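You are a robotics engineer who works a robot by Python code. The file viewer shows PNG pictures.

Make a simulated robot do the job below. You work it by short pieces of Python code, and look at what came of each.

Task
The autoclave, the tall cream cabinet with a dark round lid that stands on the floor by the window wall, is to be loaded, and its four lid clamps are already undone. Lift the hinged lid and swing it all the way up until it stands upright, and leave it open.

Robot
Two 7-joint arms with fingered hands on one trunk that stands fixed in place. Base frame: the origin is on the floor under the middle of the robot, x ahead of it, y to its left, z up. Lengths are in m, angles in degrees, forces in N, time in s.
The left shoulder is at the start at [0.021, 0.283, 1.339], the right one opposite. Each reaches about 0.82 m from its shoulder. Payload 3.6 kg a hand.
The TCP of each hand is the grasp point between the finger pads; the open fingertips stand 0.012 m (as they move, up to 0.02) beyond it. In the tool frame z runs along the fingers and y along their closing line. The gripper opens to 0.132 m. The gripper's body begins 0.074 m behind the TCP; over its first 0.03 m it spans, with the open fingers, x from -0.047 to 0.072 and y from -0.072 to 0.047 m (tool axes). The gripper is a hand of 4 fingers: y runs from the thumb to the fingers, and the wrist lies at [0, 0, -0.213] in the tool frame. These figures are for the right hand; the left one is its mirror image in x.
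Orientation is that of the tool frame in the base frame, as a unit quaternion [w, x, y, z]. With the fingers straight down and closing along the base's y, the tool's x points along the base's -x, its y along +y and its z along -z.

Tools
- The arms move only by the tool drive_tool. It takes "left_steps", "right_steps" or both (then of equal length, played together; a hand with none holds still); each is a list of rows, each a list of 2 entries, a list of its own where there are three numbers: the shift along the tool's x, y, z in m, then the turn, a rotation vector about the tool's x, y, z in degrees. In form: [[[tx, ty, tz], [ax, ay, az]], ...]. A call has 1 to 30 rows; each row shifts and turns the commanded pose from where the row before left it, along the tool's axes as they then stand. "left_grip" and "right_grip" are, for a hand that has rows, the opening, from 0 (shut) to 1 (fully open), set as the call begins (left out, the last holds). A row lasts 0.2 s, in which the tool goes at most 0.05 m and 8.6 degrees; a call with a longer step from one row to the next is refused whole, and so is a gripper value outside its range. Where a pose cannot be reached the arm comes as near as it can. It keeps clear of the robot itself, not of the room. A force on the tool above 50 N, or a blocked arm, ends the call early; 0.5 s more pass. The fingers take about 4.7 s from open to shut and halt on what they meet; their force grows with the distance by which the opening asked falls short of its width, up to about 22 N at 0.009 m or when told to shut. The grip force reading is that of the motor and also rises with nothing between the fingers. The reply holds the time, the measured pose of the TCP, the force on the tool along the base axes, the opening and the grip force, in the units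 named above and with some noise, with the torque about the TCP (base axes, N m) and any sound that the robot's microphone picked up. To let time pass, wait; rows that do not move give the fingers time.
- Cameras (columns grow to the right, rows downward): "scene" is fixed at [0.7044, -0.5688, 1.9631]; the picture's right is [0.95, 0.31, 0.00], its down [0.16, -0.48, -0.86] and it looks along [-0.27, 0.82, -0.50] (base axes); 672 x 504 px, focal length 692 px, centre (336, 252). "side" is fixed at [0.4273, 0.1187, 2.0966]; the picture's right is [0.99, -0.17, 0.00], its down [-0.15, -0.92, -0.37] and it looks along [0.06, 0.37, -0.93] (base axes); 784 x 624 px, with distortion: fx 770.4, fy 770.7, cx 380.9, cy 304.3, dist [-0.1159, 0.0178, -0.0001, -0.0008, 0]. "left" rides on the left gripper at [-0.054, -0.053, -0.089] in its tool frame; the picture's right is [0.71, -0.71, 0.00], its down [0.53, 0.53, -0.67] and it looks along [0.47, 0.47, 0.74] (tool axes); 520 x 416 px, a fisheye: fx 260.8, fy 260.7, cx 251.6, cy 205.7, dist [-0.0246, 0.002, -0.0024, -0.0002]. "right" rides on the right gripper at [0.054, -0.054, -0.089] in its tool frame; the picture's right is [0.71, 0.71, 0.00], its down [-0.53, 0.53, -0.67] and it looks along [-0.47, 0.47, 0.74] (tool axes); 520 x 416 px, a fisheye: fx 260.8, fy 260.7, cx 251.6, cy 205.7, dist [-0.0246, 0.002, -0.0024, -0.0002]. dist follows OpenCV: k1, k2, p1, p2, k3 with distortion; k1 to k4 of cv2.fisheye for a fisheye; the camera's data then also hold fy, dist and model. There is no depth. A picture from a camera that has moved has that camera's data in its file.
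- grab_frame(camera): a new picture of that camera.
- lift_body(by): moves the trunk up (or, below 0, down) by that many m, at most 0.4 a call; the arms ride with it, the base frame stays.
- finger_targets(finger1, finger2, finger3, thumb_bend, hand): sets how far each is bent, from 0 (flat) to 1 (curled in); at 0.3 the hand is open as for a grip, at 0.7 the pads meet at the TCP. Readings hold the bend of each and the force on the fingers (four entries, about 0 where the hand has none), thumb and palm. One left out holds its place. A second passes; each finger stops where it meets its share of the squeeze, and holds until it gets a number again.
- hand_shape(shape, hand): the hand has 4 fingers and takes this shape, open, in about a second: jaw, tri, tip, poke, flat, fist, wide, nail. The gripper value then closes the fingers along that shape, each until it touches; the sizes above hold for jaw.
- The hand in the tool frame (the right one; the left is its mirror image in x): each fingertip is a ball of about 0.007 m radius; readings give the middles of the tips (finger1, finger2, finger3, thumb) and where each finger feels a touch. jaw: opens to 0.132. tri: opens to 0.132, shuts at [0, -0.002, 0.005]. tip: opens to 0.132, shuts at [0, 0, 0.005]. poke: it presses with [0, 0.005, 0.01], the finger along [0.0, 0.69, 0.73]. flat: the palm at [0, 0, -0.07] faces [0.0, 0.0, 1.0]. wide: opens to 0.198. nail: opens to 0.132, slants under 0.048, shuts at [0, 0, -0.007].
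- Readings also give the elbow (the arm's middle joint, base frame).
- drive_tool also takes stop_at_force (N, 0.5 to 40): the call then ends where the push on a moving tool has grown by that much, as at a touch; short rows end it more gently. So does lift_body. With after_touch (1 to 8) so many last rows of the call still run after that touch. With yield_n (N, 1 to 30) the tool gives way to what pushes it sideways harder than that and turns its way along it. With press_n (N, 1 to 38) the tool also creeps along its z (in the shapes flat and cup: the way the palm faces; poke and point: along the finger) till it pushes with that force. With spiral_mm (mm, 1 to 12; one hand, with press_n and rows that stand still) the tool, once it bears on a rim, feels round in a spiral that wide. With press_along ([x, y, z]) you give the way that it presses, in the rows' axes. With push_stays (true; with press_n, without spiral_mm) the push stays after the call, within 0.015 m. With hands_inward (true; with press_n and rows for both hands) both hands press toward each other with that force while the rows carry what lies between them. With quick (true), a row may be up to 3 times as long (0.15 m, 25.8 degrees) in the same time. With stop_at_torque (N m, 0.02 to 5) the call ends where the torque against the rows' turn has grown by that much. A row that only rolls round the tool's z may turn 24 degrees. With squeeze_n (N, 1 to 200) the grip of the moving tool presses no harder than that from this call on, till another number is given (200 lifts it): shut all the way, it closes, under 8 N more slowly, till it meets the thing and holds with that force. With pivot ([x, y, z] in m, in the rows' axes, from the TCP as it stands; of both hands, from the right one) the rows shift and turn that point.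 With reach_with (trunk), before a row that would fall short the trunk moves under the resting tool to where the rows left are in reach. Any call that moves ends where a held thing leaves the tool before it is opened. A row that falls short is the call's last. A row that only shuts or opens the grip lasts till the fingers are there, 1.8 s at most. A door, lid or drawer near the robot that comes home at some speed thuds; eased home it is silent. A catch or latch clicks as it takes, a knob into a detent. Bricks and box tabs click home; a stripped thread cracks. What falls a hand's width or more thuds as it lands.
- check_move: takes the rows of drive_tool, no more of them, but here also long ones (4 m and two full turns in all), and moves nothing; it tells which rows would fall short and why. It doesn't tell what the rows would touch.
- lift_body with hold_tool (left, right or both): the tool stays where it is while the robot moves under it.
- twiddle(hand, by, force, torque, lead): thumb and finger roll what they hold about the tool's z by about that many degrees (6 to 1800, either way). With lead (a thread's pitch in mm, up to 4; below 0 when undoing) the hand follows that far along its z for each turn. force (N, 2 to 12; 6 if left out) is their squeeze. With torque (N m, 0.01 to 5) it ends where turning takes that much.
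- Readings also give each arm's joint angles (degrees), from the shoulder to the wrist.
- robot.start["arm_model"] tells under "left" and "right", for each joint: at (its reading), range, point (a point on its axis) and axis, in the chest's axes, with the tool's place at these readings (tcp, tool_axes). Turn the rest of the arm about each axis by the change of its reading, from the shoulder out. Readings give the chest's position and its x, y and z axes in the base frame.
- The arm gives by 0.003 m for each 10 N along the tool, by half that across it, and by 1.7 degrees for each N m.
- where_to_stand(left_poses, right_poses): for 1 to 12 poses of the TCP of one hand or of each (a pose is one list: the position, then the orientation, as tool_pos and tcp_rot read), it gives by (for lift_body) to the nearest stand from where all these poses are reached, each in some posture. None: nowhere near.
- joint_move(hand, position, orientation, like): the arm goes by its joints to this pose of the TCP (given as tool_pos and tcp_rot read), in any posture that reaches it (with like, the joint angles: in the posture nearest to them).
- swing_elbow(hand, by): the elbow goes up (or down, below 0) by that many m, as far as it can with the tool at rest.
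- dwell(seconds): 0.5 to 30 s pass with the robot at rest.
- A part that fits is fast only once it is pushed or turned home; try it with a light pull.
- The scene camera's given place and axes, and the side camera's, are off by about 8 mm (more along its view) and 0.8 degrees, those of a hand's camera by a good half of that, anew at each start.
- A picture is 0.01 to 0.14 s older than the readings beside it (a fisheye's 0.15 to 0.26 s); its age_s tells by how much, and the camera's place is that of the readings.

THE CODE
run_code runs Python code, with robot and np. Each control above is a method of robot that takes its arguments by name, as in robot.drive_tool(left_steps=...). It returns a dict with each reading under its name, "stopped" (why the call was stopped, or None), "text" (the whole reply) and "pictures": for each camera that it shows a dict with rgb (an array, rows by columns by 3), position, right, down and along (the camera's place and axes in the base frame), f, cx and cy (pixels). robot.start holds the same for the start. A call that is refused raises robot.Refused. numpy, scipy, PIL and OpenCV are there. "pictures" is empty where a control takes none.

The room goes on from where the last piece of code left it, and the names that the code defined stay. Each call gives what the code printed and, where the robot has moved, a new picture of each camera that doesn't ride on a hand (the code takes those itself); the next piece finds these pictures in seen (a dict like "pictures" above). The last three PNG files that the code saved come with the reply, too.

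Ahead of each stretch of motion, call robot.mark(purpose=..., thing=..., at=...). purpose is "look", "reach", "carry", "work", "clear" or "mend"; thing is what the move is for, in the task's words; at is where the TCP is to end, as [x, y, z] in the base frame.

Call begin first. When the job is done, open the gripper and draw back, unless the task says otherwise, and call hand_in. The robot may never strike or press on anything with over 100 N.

Request:
begin()

```text
The code runs in /workdir/runs/start0.
time_s: 0.0
left_tool_pos: [0.273, 0.356, 1.4587]
left_tcp_rot: [0.001, -0.001, 1.0, -0.001]
left_wrist_force: [-0.7, 0.3, 0.2]
left_wrist_torque: [-0.01, 0.01, 0.07]
left_width: 0.1317
left_grasp_force: 0.0
left_shape: jaw
left_bend: [0.3, 0.3, 0.3, 0.3]
left_finger forces: [0.0, 0.0, 0.0, 0.0, 0.0, 0.0]
left_fingertips: [[-0.0728, -0.0006, 0.0049], [0.0003, 0.0733, 0.0041], [0.0735, -0.0001, 0.0043], [-0.0006, -0.0729, 0.0048]]
left_joint angles: [2.5, 135.0, 33.5, 101.7, -36.1, 105.7, -56.1]
left_elbow: [0.0366, 0.4921, 1.5729]
right_tool_pos: [0.2883, 0.0353, 1.4801]
right_tcp_rot: [0.0, 0.0, 1.0, 0.0]
right_wrist_force: [0.0, 0.8, 0.1]
right_wrist_torque: [-0.02, 0.02, -0.01]
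right_width: 0.1319
right_grasp_force: 0.1
right_shape: jaw
right_bend: [0.3, 0.3, 0.3, 0.3]
right_finger forces: [0.0, 0.0, 0.0, 0.0, 0.0, 0.0]
right_fingertips: [[0.0718, 0.0003, 0.0041], [0.0004, 0.0721, 0.0051], [-0.0723, 0.0, 0.0052], [0.0004, -0.0733, 0.0051]]
right_joint angles: [130.1, 25.3, -60.9, 74.3, 128.0, -110.2, 0.3]
right_elbow: [0.2633, -0.2271, 1.58]
trunk travel left (down, up): [-0.615, 0.061]
chest position: [0.0014, 0.0001, 1.3391]
chest axes: [[1.0, 0.0004, -0.0016], [-0.0004, 1.0, -0.0001], [0.0016, 0.0001, 1.0]]
at 0 s; pictures: scene, side
```

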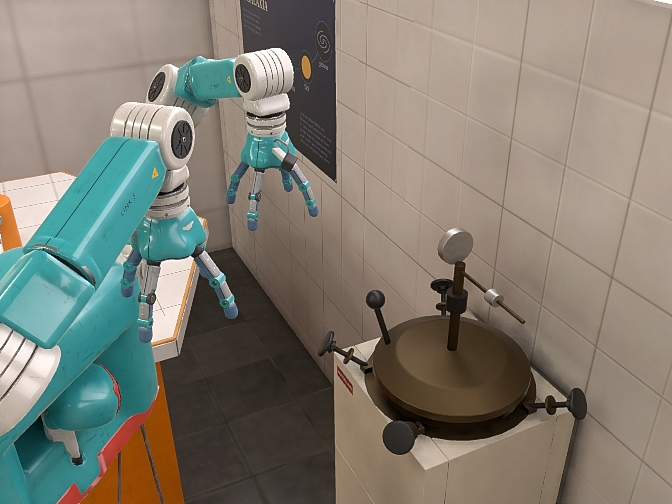

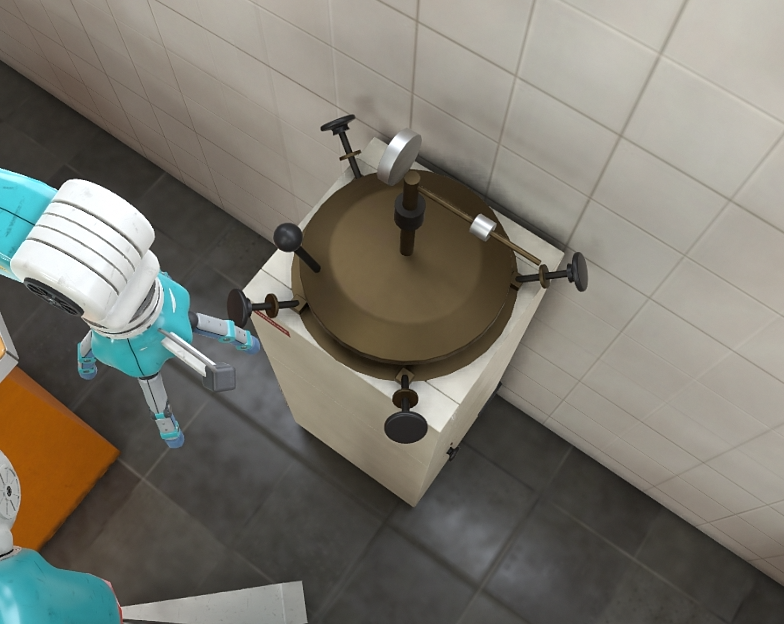

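```python
from PIL import Image
import cv2, os
print(robot.start.keys())
for k,v in robot.start['pictures'].items():
    print(k,{a:b for a,b in v.items() if a!='rgb'})
print(robot.start['arm_model'])
P={}
for c in ['scene','side','left','right']:
    r=robot.grab_frame(camera=c)
    P[c]=r['pictures'][c]
    print(c,{a:b for a,b in P[c].items() if a!='rgb'})
def crop(p,box,s,name):
    im=Image.fromarray(p['rgb']).crop(box)
    im=im.resize((im.width*s,im.height*s),Image.LANCZOS); im.save(name)
crop(P['scene'],(300,210,610,490),4,'a.png')
crop(P['side'],(210,100,610,460),3,'b.png')
Image.fromarray(np.hstack([P['left']['rgb'],P['right']['rgb']])).save('c.png')
```

```text
dict_keys(['stopped', 'text', 'time_s', 'left_tool_pos', 'left_tcp_rot', 'left_wrist_force', 'left_wrist_torque', 'left_width', 'left_grasp_force', 'left_shape', 'left_bend', 'left_finger forces', 'left_fingertips', 'left_joint angles', 'left_elbow', 'right_tool_pos', 'right_tcp_rot', 'right_wrist_force', 'right_wrist_torque', 'right_width', 'right_grasp_force', 'right_shape', 'right_bend', 'right_finger forces', 'right_fingertips', 'right_joint angles', 'right_elbow', 'trunk travel left (down, up)', 'chest position', 'chest axes', 'pictures', 'arm_model'])
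scene {'position': array([ 0.7044, -0.5688,  1.9631]), 'right': array([0.9496, 0.3135, 0.    ]), 'down': array([ 0.158 , -0.4785, -0.8638]), 'along': array([-0.2708,  0.8202, -0.5039]), 'f': 692.4, 'cx': 336.0, 'cy': 252.0, 'age_s': 0.026}
right {'position': array([ 0.2344, -0.0178,  1.5696]), 'right': array([-7.072e-01,  7.071e-01,  2.000e-04]), 'down': array([0.5257, 0.5257, 0.6687]), 'along': array([ 0.4727,  0.473 , -0.7435]), 'f': 260.8, 'cx': 251.6, 'cy': 205.7, 'fy': 260.7, 'dist': array([-0.0246,  0.002 , -0.0024, -0.0002]), 'model': 'fisheye', 'age_s': 0.242}
left {'position': array([0.3291, 0.3013, 1.5483]), 'right': array([-7.062e-01, -7.080e-01,  2.000e-04]), 'down': array([-0.5265,  0.5254,  0.6684]), 'along': array([-0.4733,  0.472 , -0.7438]), 'f': 260.8, 'cx': 251.6, 'cy': 205.7, 'fy': 260.7, 'dist': array([-0.0246,  0.002 , -0.0024, -0.0002]), 'model': 'fisheye', 'age_s': 0.195}
side {'position': array([0.4273, 0.1187, 2.0966]), 'right': array([ 0.9862, -0.1656,  0.    ]), 'down': array([-0.1537, -0.9155, -0.3718]), 'along': array([ 0.0616,  0.3667, -0.9283]), 'f': 770.4, 'cx': 380.9, 'cy': 304.3, 'fy': 770.7, 'dist': array([-1.159e-01,  1.780e-02, -1.000e-04, -8.000e-04,  0.000e+00]), 'model': 'radial', 'age_s': 0.021}
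{'left': {'at': [2.52, 134.98, 33.51, 101.7, -36.07, 105.74, -56.05], 'range': [[-66.0, 170.0], [-23.0, 147.0], [-147.0, 147.0], [2.0, 144.0], [-164.0, 164.0], [-115.0, 115.0], [-172.0, 172.0]], 'point': [[0.0192, 0.2145, 0.0015], [0.0201, 0.2825, 0.0015], [0.0182, 0.3488, 0.0677], [0.0372, 0.4916, 0.2343], [0.115, 0.46, 0.2822], [0.2714, 0.355, 0.3358], [0.2716, 0.355, 0.2808]], 'axis': [[0.0002, -0.9553, -0.2956], [0.999, -0.013, 0.0426], [0.0209, -0.7075, -0.7064], [0.5844, 0.582, -0.5655], [-0.7986, 0.5361, -0.2735], [0.5572, 0.8304, 0.001], [-0.0025, 0.0005, 1.0]], 'slides': [False, False, False, False, False, False, False], 'tcp': [0.272, 0.3549, 0.1229], 'tool_axes': [[-1.0, -0.0016, -0.0025], [-0.0016, 1.0, -0.0005], [0.0025, -0.0005, -1.0]]}, 'right': {'at': [130.07, 25.33, -60.86, 74.32, 128.02, -110.23, 0.33], 'range': [[-66.0, 170.0], [-23.0, 147.0], [-147.0, 147.0], [2.0, 144.0], [-164.0, 164.0], [-115.0, 115.0], [-172.0, 172.0]], 'point': [[0.0192, -0.2146, 0.0015], [0.0346, -0.2729, 0.0331], [0.1055, -0.268, 0.094], [0.2645, -0.2284, 0.2413], [0.2869, -0.148, 0.2901], [0.2857, 0.0357, 0.3579], [0.2858, 0.0357, 0.3029]], 'axis': [[-0.0002, -0.9554, 0.2955], [0.6441, -0.2261, -0.7307], [0.7572, 0.0529, 0.6511], [-0.6154, -0.2762, 0.7382], [-0.0061, 0.9382, 0.346], [1.0, 0.0059, 0.0016], [0.0016, 0.0002, -1.0]], 'slides': [False, False, False, False, False, False, False], 'tcp': [0.286, 0.0358, 0.145], 'tool_axes': [[-1.0, -0.0001, -0.0016], [-0.0001, 1.0, 0.0002], [0.0016, 0.0002, -1.0]]}}
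scene {'position': array([ 0.7044, -0.5688,  1.9631]), 'right': array([0.9496, 0.3135, 0.    ]), 'down': array([ 0.158 , -0.4785, -0.8638]), 'along': array([-0.2708,  0.8202, -0.5039]), 'f': 692.4, 'cx': 336.0, 'cy': 252.0, 'age_s': 0.026}
side {'position': array([0.4273, 0.1187, 2.0966]), 'right': array([ 0.9862, -0.1656,  0.    ]), 'down': array([-0.1537, -0.9155, -0.3718]), 'along': array([ 0.0616,  0.3667, -0.9283]), 'f': 770.4, 'cx': 380.9, 'cy': 304.3, 'fy': 770.7, 'dist': array([-1.159e-01,  1.780e-02, -1.000e-04, -8.000e-04,  0.000e+00]), 'model': 'radial', 'age_s': 0.021}
left {'position': array([0.3291, 0.3013, 1.5483]), 'right': array([-7.062e-01, -7.080e-01,  2.000e-04]), 'down': array([-0.5265,  0.5254,  0.6684]), 'along': array([-0.4733,  0.472 , -0.7438]), 'f': 260.8, 'cx': 251.6, 'cy': 205.7, 'fy': 260.7, 'dist': array([-0.0246,  0.002 , -0.0024, -0.0002]), 'model': 'fisheye', 'age_s': 0.195}
right {'position': array([ 0.2344, -0.0178,  1.5696]), 'right': array([-7.072e-01,  7.071e-01,  2.000e-04]), 'down': array([0.5257, 0.5257, 0.6687]), 'along': array([ 0.4727,  0.473 , -0.7435]), 'f': 260.8, 'cx': 251.6, 'cy': 205.7, 'fy': 260.7, 'dist': array([-0.0246,  0.002 , -0.0024, -0.0002]), 'model': 'fisheye', 'age_s': 0.242}
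at 0 s; pictures: a.png, b.png, c.png
```

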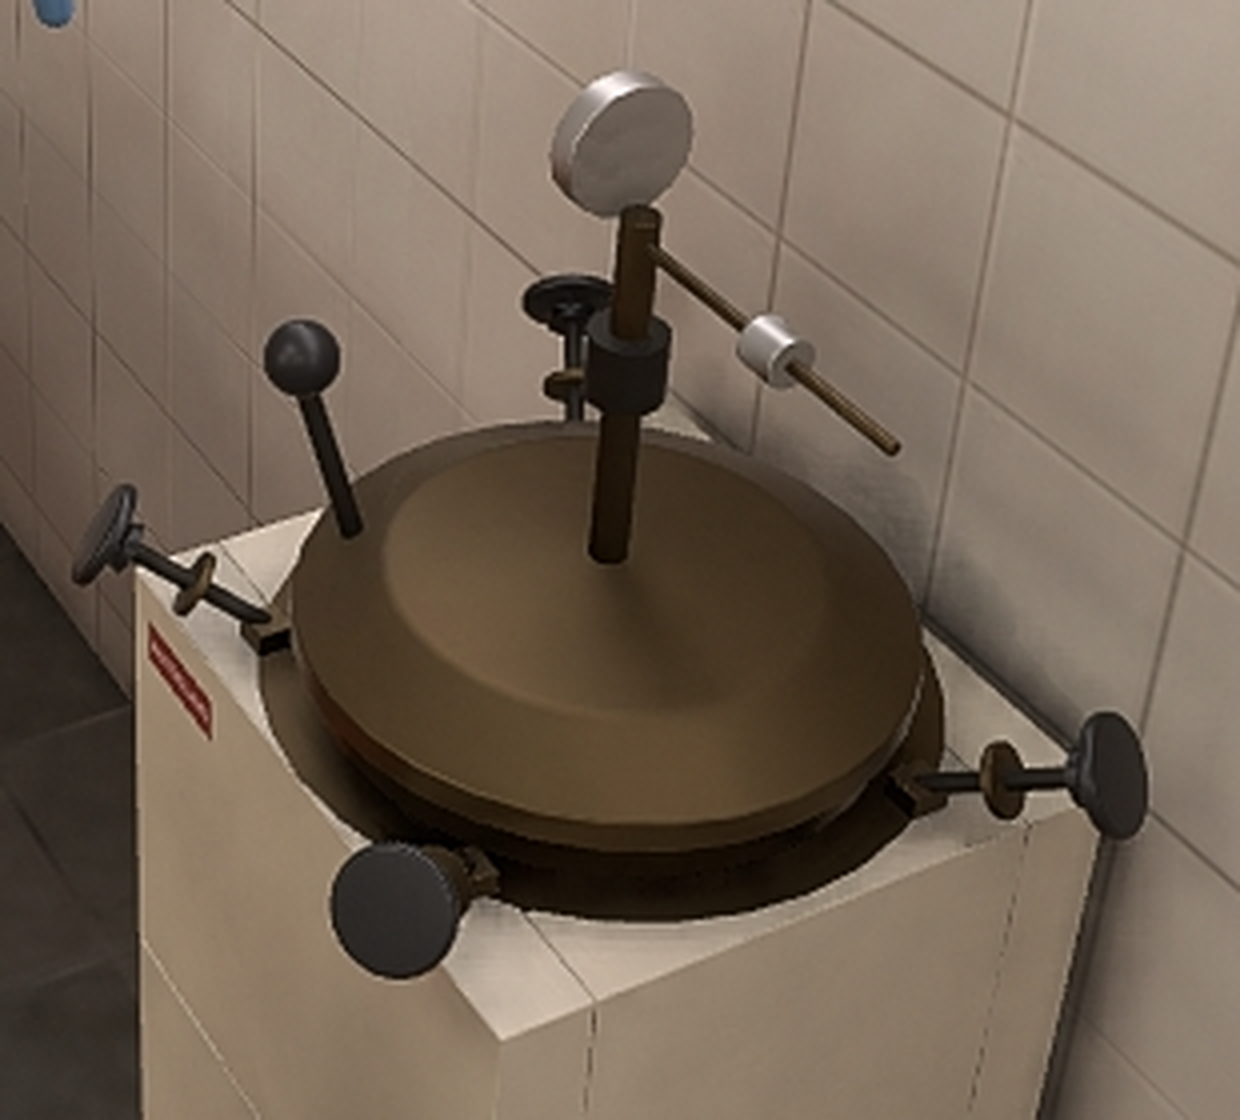

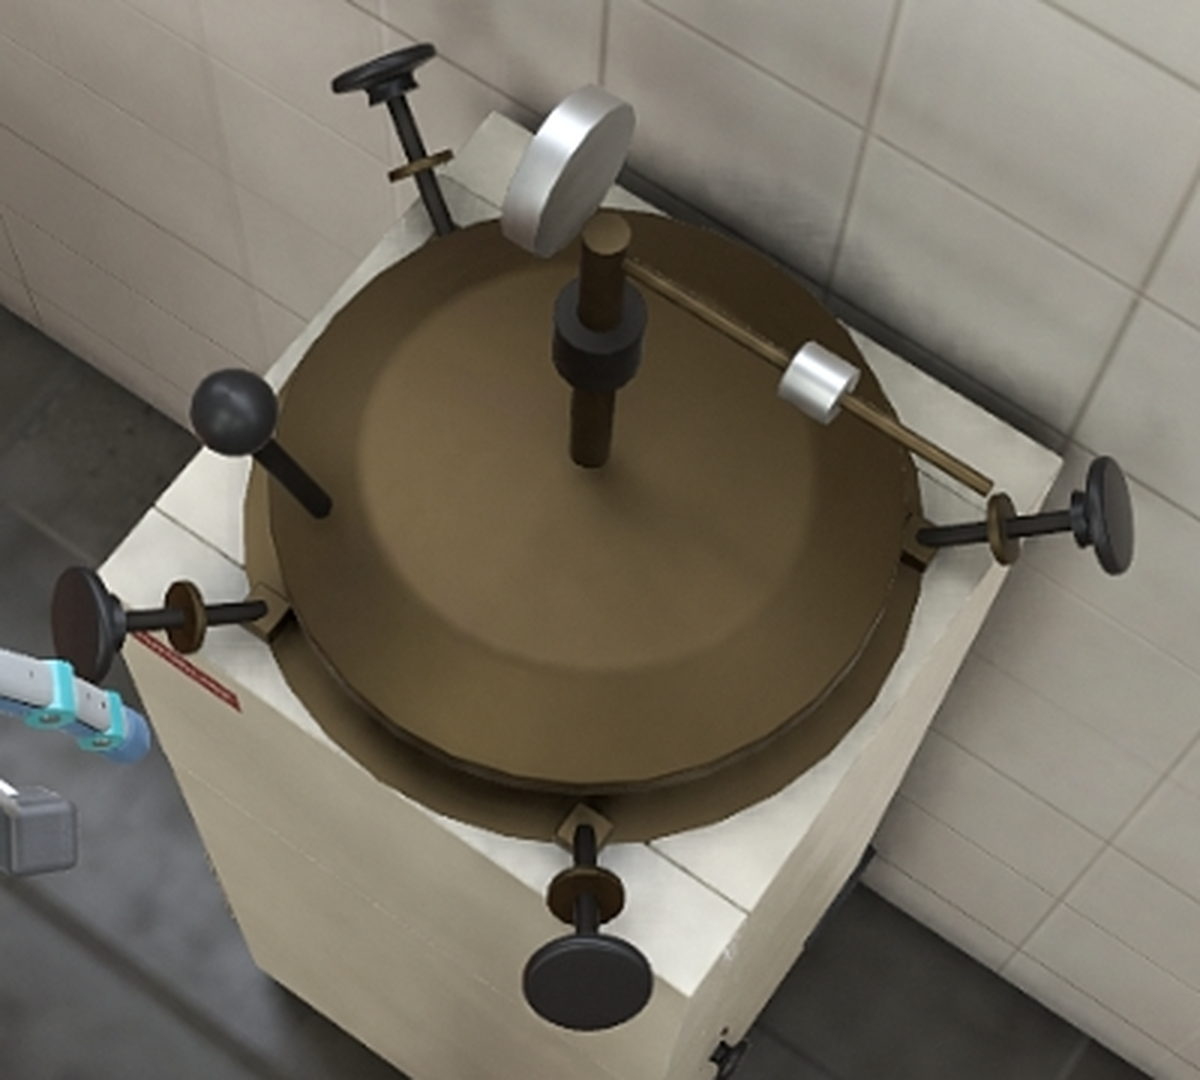

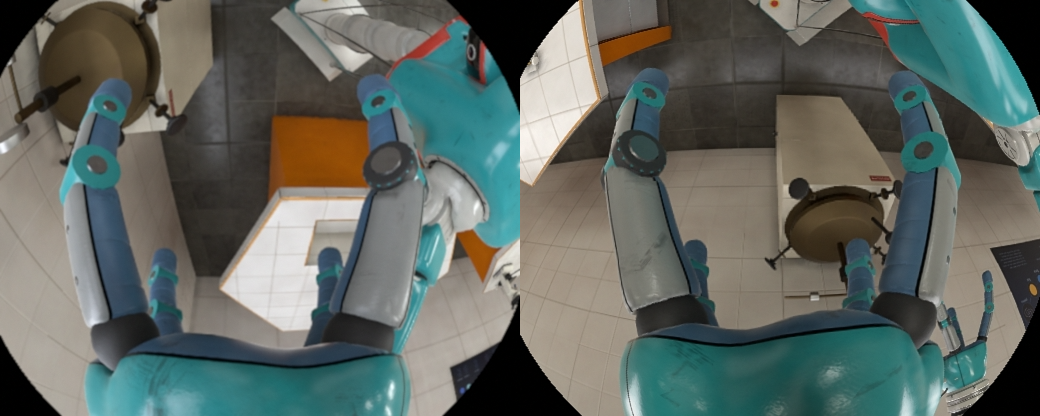

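```python
np.set_printoptions(precision=4,suppress=True)
def ray(p,u,v):
    fx=p['f'];fy=p.get('fy',fx)
    K=np.array([[fx,0,p['cx']],[0,fy,p['cy']],[0,0,1.]])
    pt=np.array([[[u,v]]],float)
    m=p.get('model')
    if m=='fisheye': x,y=cv2.fisheye.undistortPoints(pt,K,np.array(p['dist'],float))[0,0]
    elif m: x,y=cv2.undistortPoints(pt,K,np.array(p['dist'],float))[0,0]
    else: x,y=(u-p['cx'])/fx,(v-p['cy'])/fy
    d=p['right']*x+p['down']*y+p['along']
    return np.array(p['position']),d/np.linalg.norm(d)
def proj(p,X):
    X=np.atleast_2d(X)-p['position']
    c=np.stack([X@p['right'],X@p['down'],X@p['along']],1)
    fx=p['f'];fy=p.get('fy',fx)
    K=np.array([[fx,0,p['cx']],[0,fy,p['cy']],[0,0,1.]])
    m=p.get('model')
    if m=='fisheye': o=cv2.fisheye.projectPoints(c[None],np.zeros(3),np.zeros(3),K,np.array(p['dist'],float))[0]
    else: o=cv2.projectPoints(c,np.zeros(3),np.zeros(3),K,np.array(p.get('dist',np.zeros(5)),float))[0]
    return o.reshape(-1,2)
def tri(rays):
    A=np.zeros((3,3));b=np.zeros(3)
    for o,d in rays:
        M=np.eye(3)-np.outer(d,d);A+=M;b+=M@o
    X=np.linalg.solve(A,b)
    return X,[np.linalg.norm(np.cross(X-o,d)) for o,d in rays]
def onz(r,z):
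    o,d=r;return o+d*(z-o[2])/d[2]
sa=lambda x,y:(300+x/4-.5,210+y/4-.5)
sb=lambda x,y:(210+x/3-.5,100+y/3-.5)
pts={'ball':((302,357),(233,411)),'stembase':((351,533),(322,509)),'postbase':((608,556),(590,455)),'posttop':((641,216),(607,233)),
'rodend':((895,450),(990,490)),'weight':((776,352),(818,381)),'cornerFR':((502,1042),(689,994)),'cornerFL':((137,567),(98,571)),'cornerBR':((1112,790),(1062,458)),
'knobFR':((393,910),(588,983)),'knobBR':((1115,775),(1113,515)),'knobFL':((102,533),(78,622)),'knobBL':((570,297),(384,66)),'gauge':((622,143),(568,170)),
'pivFL':((265,620),(265,607)),'pivBR':((918,780),(920,537))}
W={}
for k,(a,b) in pts.items():
    X,e=tri([ray(P['scene'],*sa(*a)),ray(P['side'],*sb(*b))]);W[k]=X;print(k,X,np.round(e,4))
crop(P['left'],(0,0,230,200),5,'a.png')
crop(P['right'],(220,140,420,320),6,'b.png')
im=P['side']['rgb'].astype(float)/255
im=(np.clip(im*1.6,0,1)**0.6*255).astype(np.uint8)
crop({'rgb':im},(400,150,600,400),5,'c.png')
```

```text
ball [0.387  0.6311 1.1223] [0.0094 0.0094]
stembase [0.4204 0.6222 1.0178] [0.0096 0.0096]
postbase [0.5605 0.6221 1.0354] [0.0108 0.0108]
posttop [0.5604 0.6246 1.2465] [0.0092 0.0092]
rodend [0.6986 0.4875 1.2289] [0.0093 0.0093]
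weight [0.6382 0.5486 1.2298] [0.0093 0.0093]
cornerFR [0.5658 0.3586 0.9445] [0.0095 0.0095]
cornerFL [0.2934 0.6348 0.954 ] [0.0077 0.0077]
cornerBR [0.8318 0.6197 0.9477] [0.0128 0.0128]
knobFR [0.5107 0.3573 1.0144] [0.0087 0.0087]
knobBR [0.8255 0.5541 1.014 ] [0.0111 0.0111]
knobFL [0.2899 0.5804 1.0179] [0.009 0.009]
knobBL [0.4914 0.8816 1.0268] [0.0108 0.0108]
gauge [0.5455 0.6389 1.2779] [0.0094 0.0094]
pivFL [0.3815 0.593  0.9697] [0.0087 0.0087]
pivBR [0.7357 0.5785 0.9641] [0.0109 0.0109]
at 0 s; pictures: a.png, b.png, c.png
```

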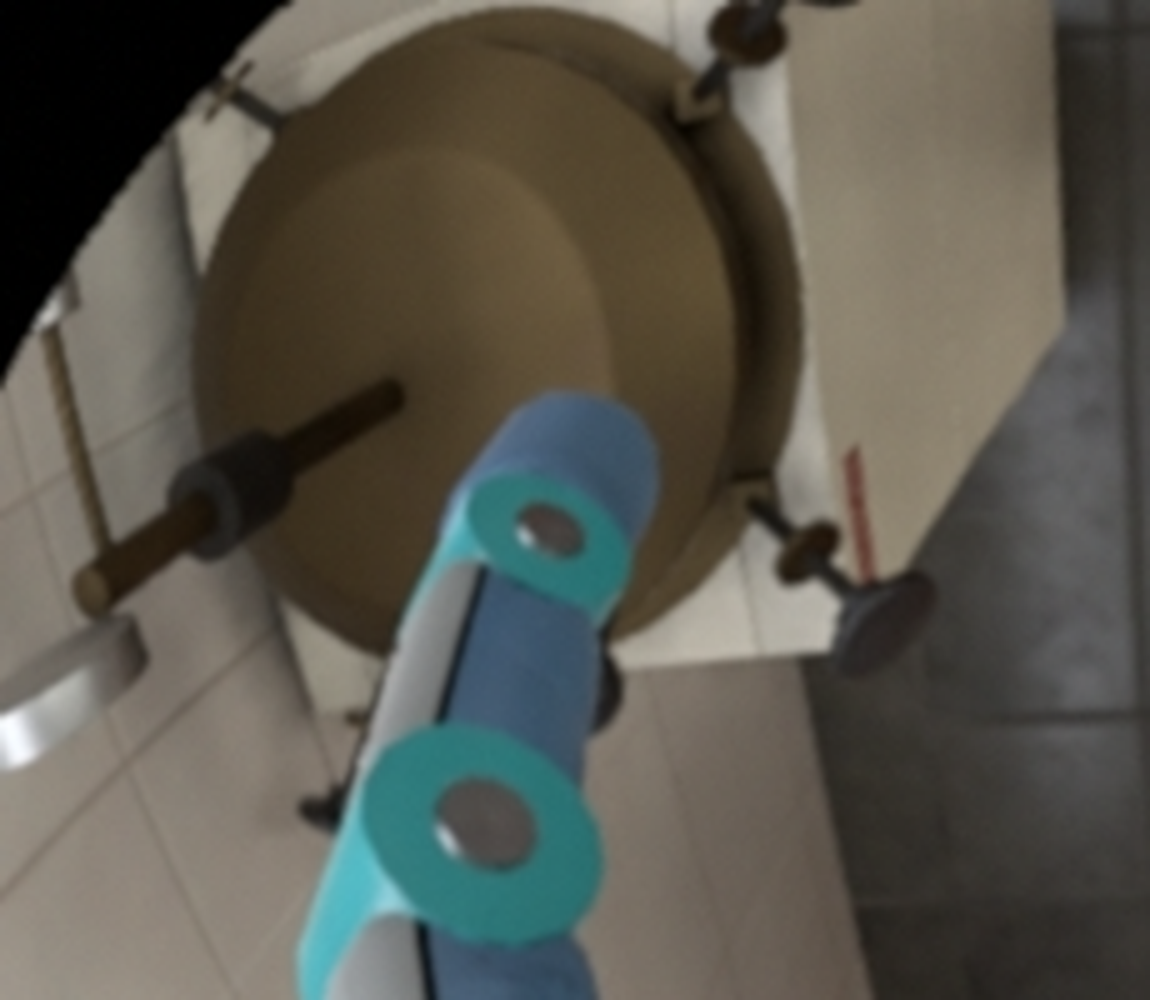

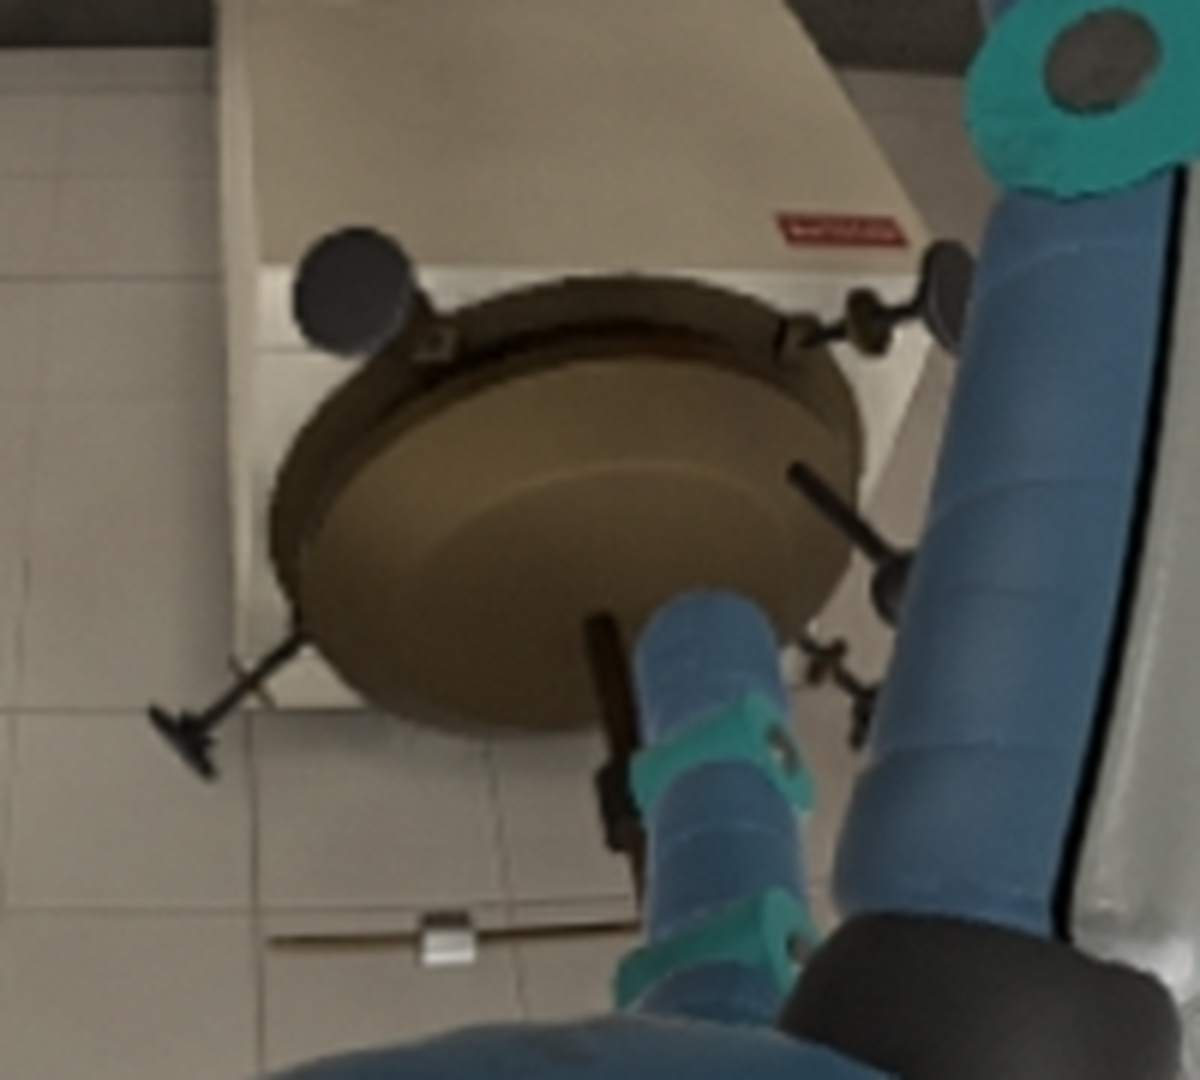

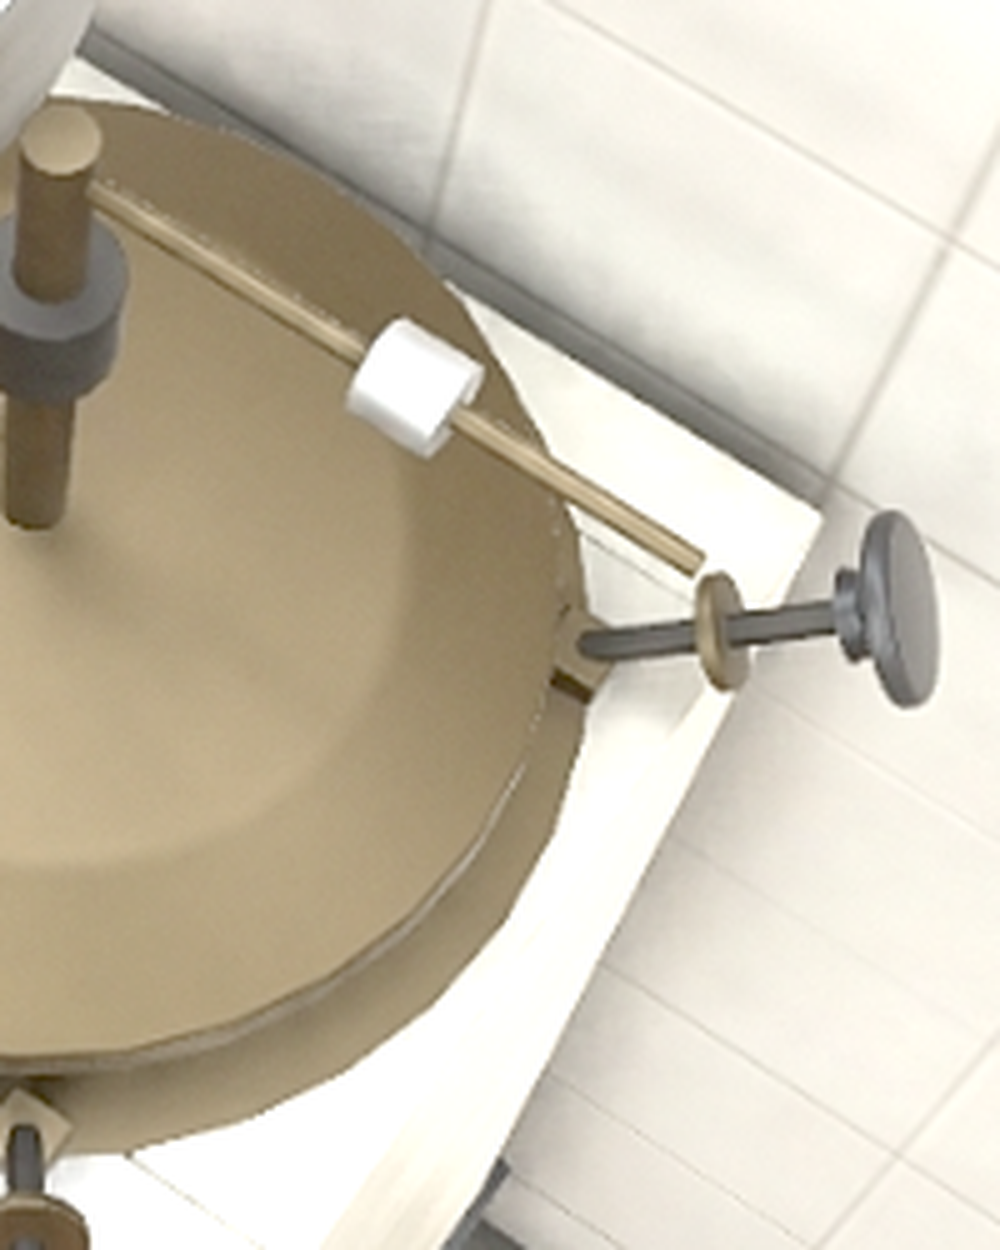

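```python
def avg(c,n=6):
    fr=[robot.grab_frame(camera=c)['pictures'][c] for _ in range(n)]
    p=dict(fr[-1]);p['rgb']=np.mean([f['rgb'] for f in fr],0).round().astype(np.uint8);return p
from scipy.spatial.transform import Rotation as R
def Rq(q): return R.from_quat([q[1],q[2],q[3],q[0]]).as_matrix()
S=robot.start
tips={h:np.array(S[h+'_tool_pos'])+np.array(S[h+'_fingertips'])@Rq(S[h+'_tcp_rot']).T for h in ['left','right']}
from PIL import ImageDraw
def over(p,box,s,X,name,r=3):
    im=Image.fromarray(p['rgb']).crop(box)
    im=im.resize((im.width*s,im.height*s),Image.LANCZOS);d=ImageDraw.Draw(im)
    for u,v in proj(p,X):
        x=(u+.5-box[0])*s;y=(v+.5-box[1])*s;d.ellipse([x-r,y-r,x+r,y+r],outline=(255,0,0))
    im.save(name)
allt=np.vstack([tips['left'],tips['right']])
print(proj(P['scene'],allt),proj(P['side'],tips['left']))
over(P['scene'],(100,160,340,360),5,allt,'a.png')
over(P['side'],(60,290,280,460),5,tips['left'],'b.png')
for uv in [(0,60),(290,195),(500,393),(784,592)]:
    X=onz(ray(P['side'],*uv),0);print(X,(X[0]+X[1])/2**.5)
print('cab back',(W['cornerBR'][0]+W['cornerBR'][1])/2**.5)
```

```text
[[304.4025 215.1662]
 [279.5499 190.1616]
 [221.9876 202.3146]
 [244.3528 228.7754]
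 [118.8927 295.1815]
 [196.8775 276.4496]
 [222.2683 316.9808]
 [136.2395 340.7847]] [[245.5683 343.5082]
 [158.5365 280.5182]
 [ 82.3817 368.5662]
 [170.6986 436.0833]]
[-0.6014  2.0816  0.    ] 1.0466522823930522
[0.3476 1.3561 0.    ] 1.204646626846124
[0.8526 0.6262 0.    ] 1.0456807745038093
[ 1.4906 -0.0462  0.    ] 1.0213339707913853
cab back 1.0263464326452054
at 0 s; pictures: a.png, b.png
```

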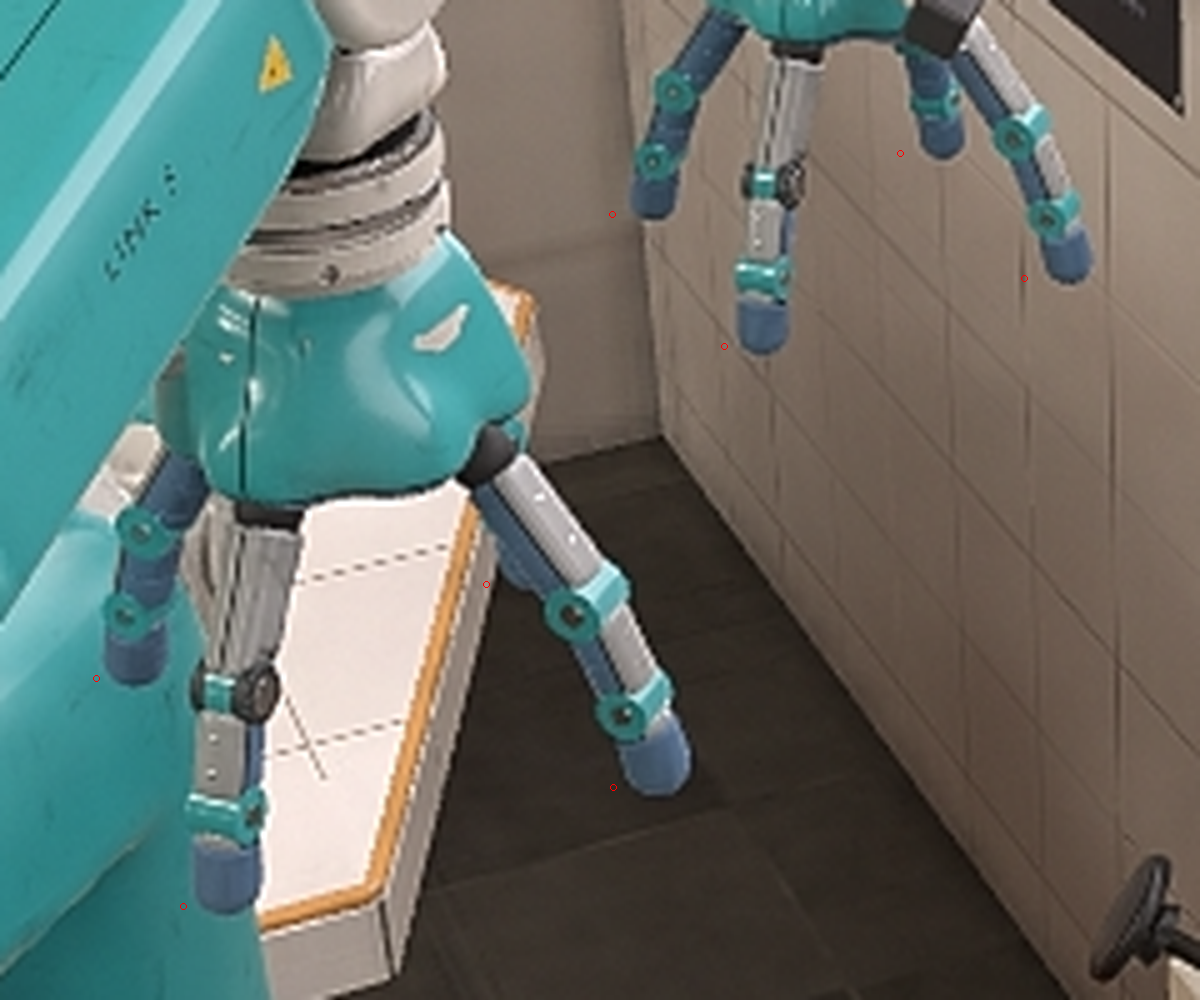

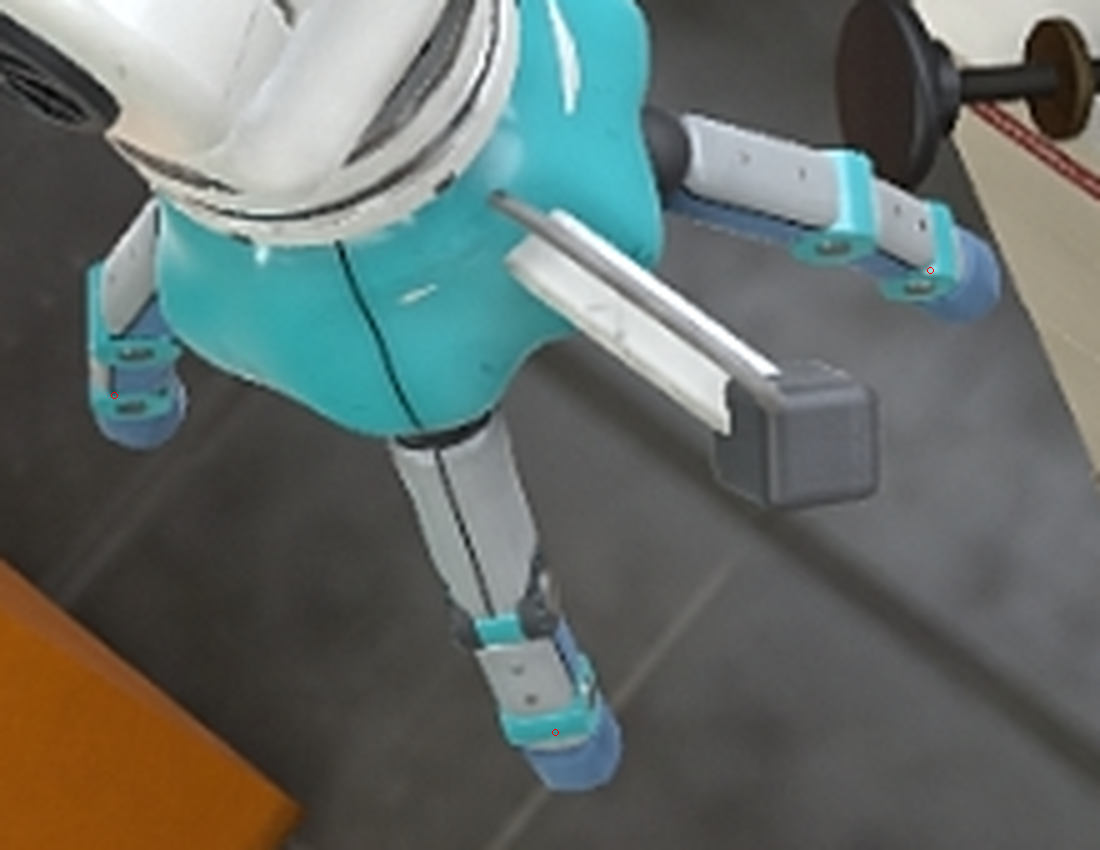

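```python
from scipy.optimize import least_squares
cr=lambda x0,y0,s:(lambda x,y:(x0+x/s-.5,y0+y/s-.5))
sl=cr(0,0,5);sr=cr(220,140,6);ta=cr(100,160,5);tb=cr(60,290,5)
obs=[]
for k,(a,b) in pts.items():
    if k=='cornerBR':continue
    obs+=[('scene',k,sa(*a)),('side',k,sb(*b))]
obs+=[('left','posttop',sl(92,592)),('left','postbase',sl(393,393)),('left','knobFL',sl(886,626)),('left','pivFL',sl(752,502)),
('right','knobFR',sr(352,292)),('right','stembase',sr(796,470)),('right','postbase',sr(599,620)),('right','weight',sr(447,938)),('right','rodend',sr(268,943)),('right','knobBR',sr(180,744)),('right','pivFL',sr(803,340))]
known={'L0':tips['left'][0],'L1':tips['left'][1],'L2':tips['left'][2],'L3':tips['left'][3],'R0':tips['right'][0],'R2':tips['right'][2],'R3':tips['right'][3]}
obs+=[('scene','L0',ta(1068,263)),('scene','L1',ta(942,139)),('scene','L2',ta(653,200)),('scene','L3',ta(763,333)),('scene','R0',ta(134,659)),('scene','R2',ta(659,768)),('scene','R3',ta(226,885)),
('side','L0',tb(965,286)),('side','L2',tb(142,412)),('side','L3',tb(580,755))]
def corr(p,x):
    q=dict(p);M=R.from_rotvec(x[3:]).as_matrix()
    q['position']=p['position']+x[:3]
    for k in['right','down','along']:q[k]=M@p[k]
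    return q
cams=['scene','side','left','right'];names=[k for k in pts if k!='cornerBR']
def unpack(x):
    C={c:corr(P[c],x[6*i:6*i+6]) for i,c in enumerate(cams)}
    X={k:x[24+3*i:27+3*i] for i,k in enumerate(names)};X.update(known);return C,X
def res(x):
    C,X=unpack(x);r=[]
    for c,k,uv in obs:r+=list((proj(C[c],X[k])[0]-uv)/0.7)
    for i,c in enumerate(cams):
        s=1 if i<2 else .55
        r+=list(x[6*i:6*i+3]/(.006*s))+list(x[6*i+3:6*i+6]/(np.radians(.55)*s))
    r+=[(X['cornerFR'][2]-X['cornerFL'][2])/.001]+list((X['posttop']-X['postbase'])[:2]/.0015)
    return np.array(r)
x0=np.r_[np.zeros(24),np.concatenate([W[k] for k in names])]
sol=least_squares(res,x0,loss='soft_l1');C,X=unpack(sol.x);cx=sol.x[:24].reshape(4,6)
print(np.c_[cx[:,:3],np.degrees(cx[:,3:])],np.abs(sol.fun).max(),np.sqrt(np.mean(sol.fun**2)))
rv=X['cornerFR']-X['cornerFL'];rv[2]=0;rv/=np.linalg.norm(rv);bv=np.array([-rv[1],rv[0],0]);print(rv,bv)
cen=(X['postbase']+X['posttop'])/2
for k in names:print(k,X[k],'r,b',np.round([(X[k]-cen)@rv,(X[k]-cen)@bv],4))
t=np.linspace(0,2*np.pi,72)
ring=lambda r,z:np.c_[cen[0]+r*np.cos(t),cen[1]+r*np.sin(t),z+0*t]
rr=np.vstack([ring(.17,1.0),ring(.17,.98)])
over(C['scene'],(300,210,610,490),4,rr,'a.png',2);over(C['side'],(210,100,610,460),3,rr,'b.png',2)
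```

```text
[[-0.0043  0.0017 -0.0076 -0.0504  0.2066  0.4871]
 [-0.006  -0.0018  0.0021  0.498  -0.2817  0.2579]
 [-0.0024 -0.0008  0.0002 -0.0496  0.3575 -0.0282]
 [ 0.0006  0.0023  0.0015  0.9355 -0.0942 -0.0062]] 3.0927192531231427 0.5598253554244471
[ 0.6991 -0.7151  0.    ] [0.7151 0.6991 0.    ]
ball [0.3739 0.6458 1.1065] r,b [-0.1292 -0.1203]
stembase [0.4081 0.637  1.0011] r,b [-0.099 -0.102]
postbase [0.5502 0.6374 1.0199] r,b [ 0.0001 -0.0001]
posttop [0.5503 0.6376 1.235 ] r,b [-0.0001  0.0001]
rodend [0.6908 0.4975 1.2193] r,b [0.1983 0.0026]
weight [0.6295 0.56   1.2193] r,b [0.1108 0.0024]
cornerFR [0.5575 0.3676 0.9321] r,b [ 0.1981 -0.1835]
cornerFL [0.2793 0.6522 0.9322] r,b [-0.2    -0.1835]
knobFR [0.502  0.366  1.0015] r,b [ 0.1604 -0.2243]
knobBR [0.8186 0.5667 1.0029] r,b [0.2383 0.1424]
knobFL [0.276  0.5936 1.0005] r,b [-0.1603 -0.2268]
knobBL [0.4785 0.9036 1.0089] r,b [-0.2405  0.1347]
gauge [0.535  0.6525 1.2661] r,b [-0.0213 -0.0004]
pivFL [0.3688 0.6082 0.9506] r,b [-0.1058 -0.1503]
pivBR [0.728  0.5921 0.9508] r,b [0.1567 0.0953]
at 0 s; pictures: a.png, b.png
```

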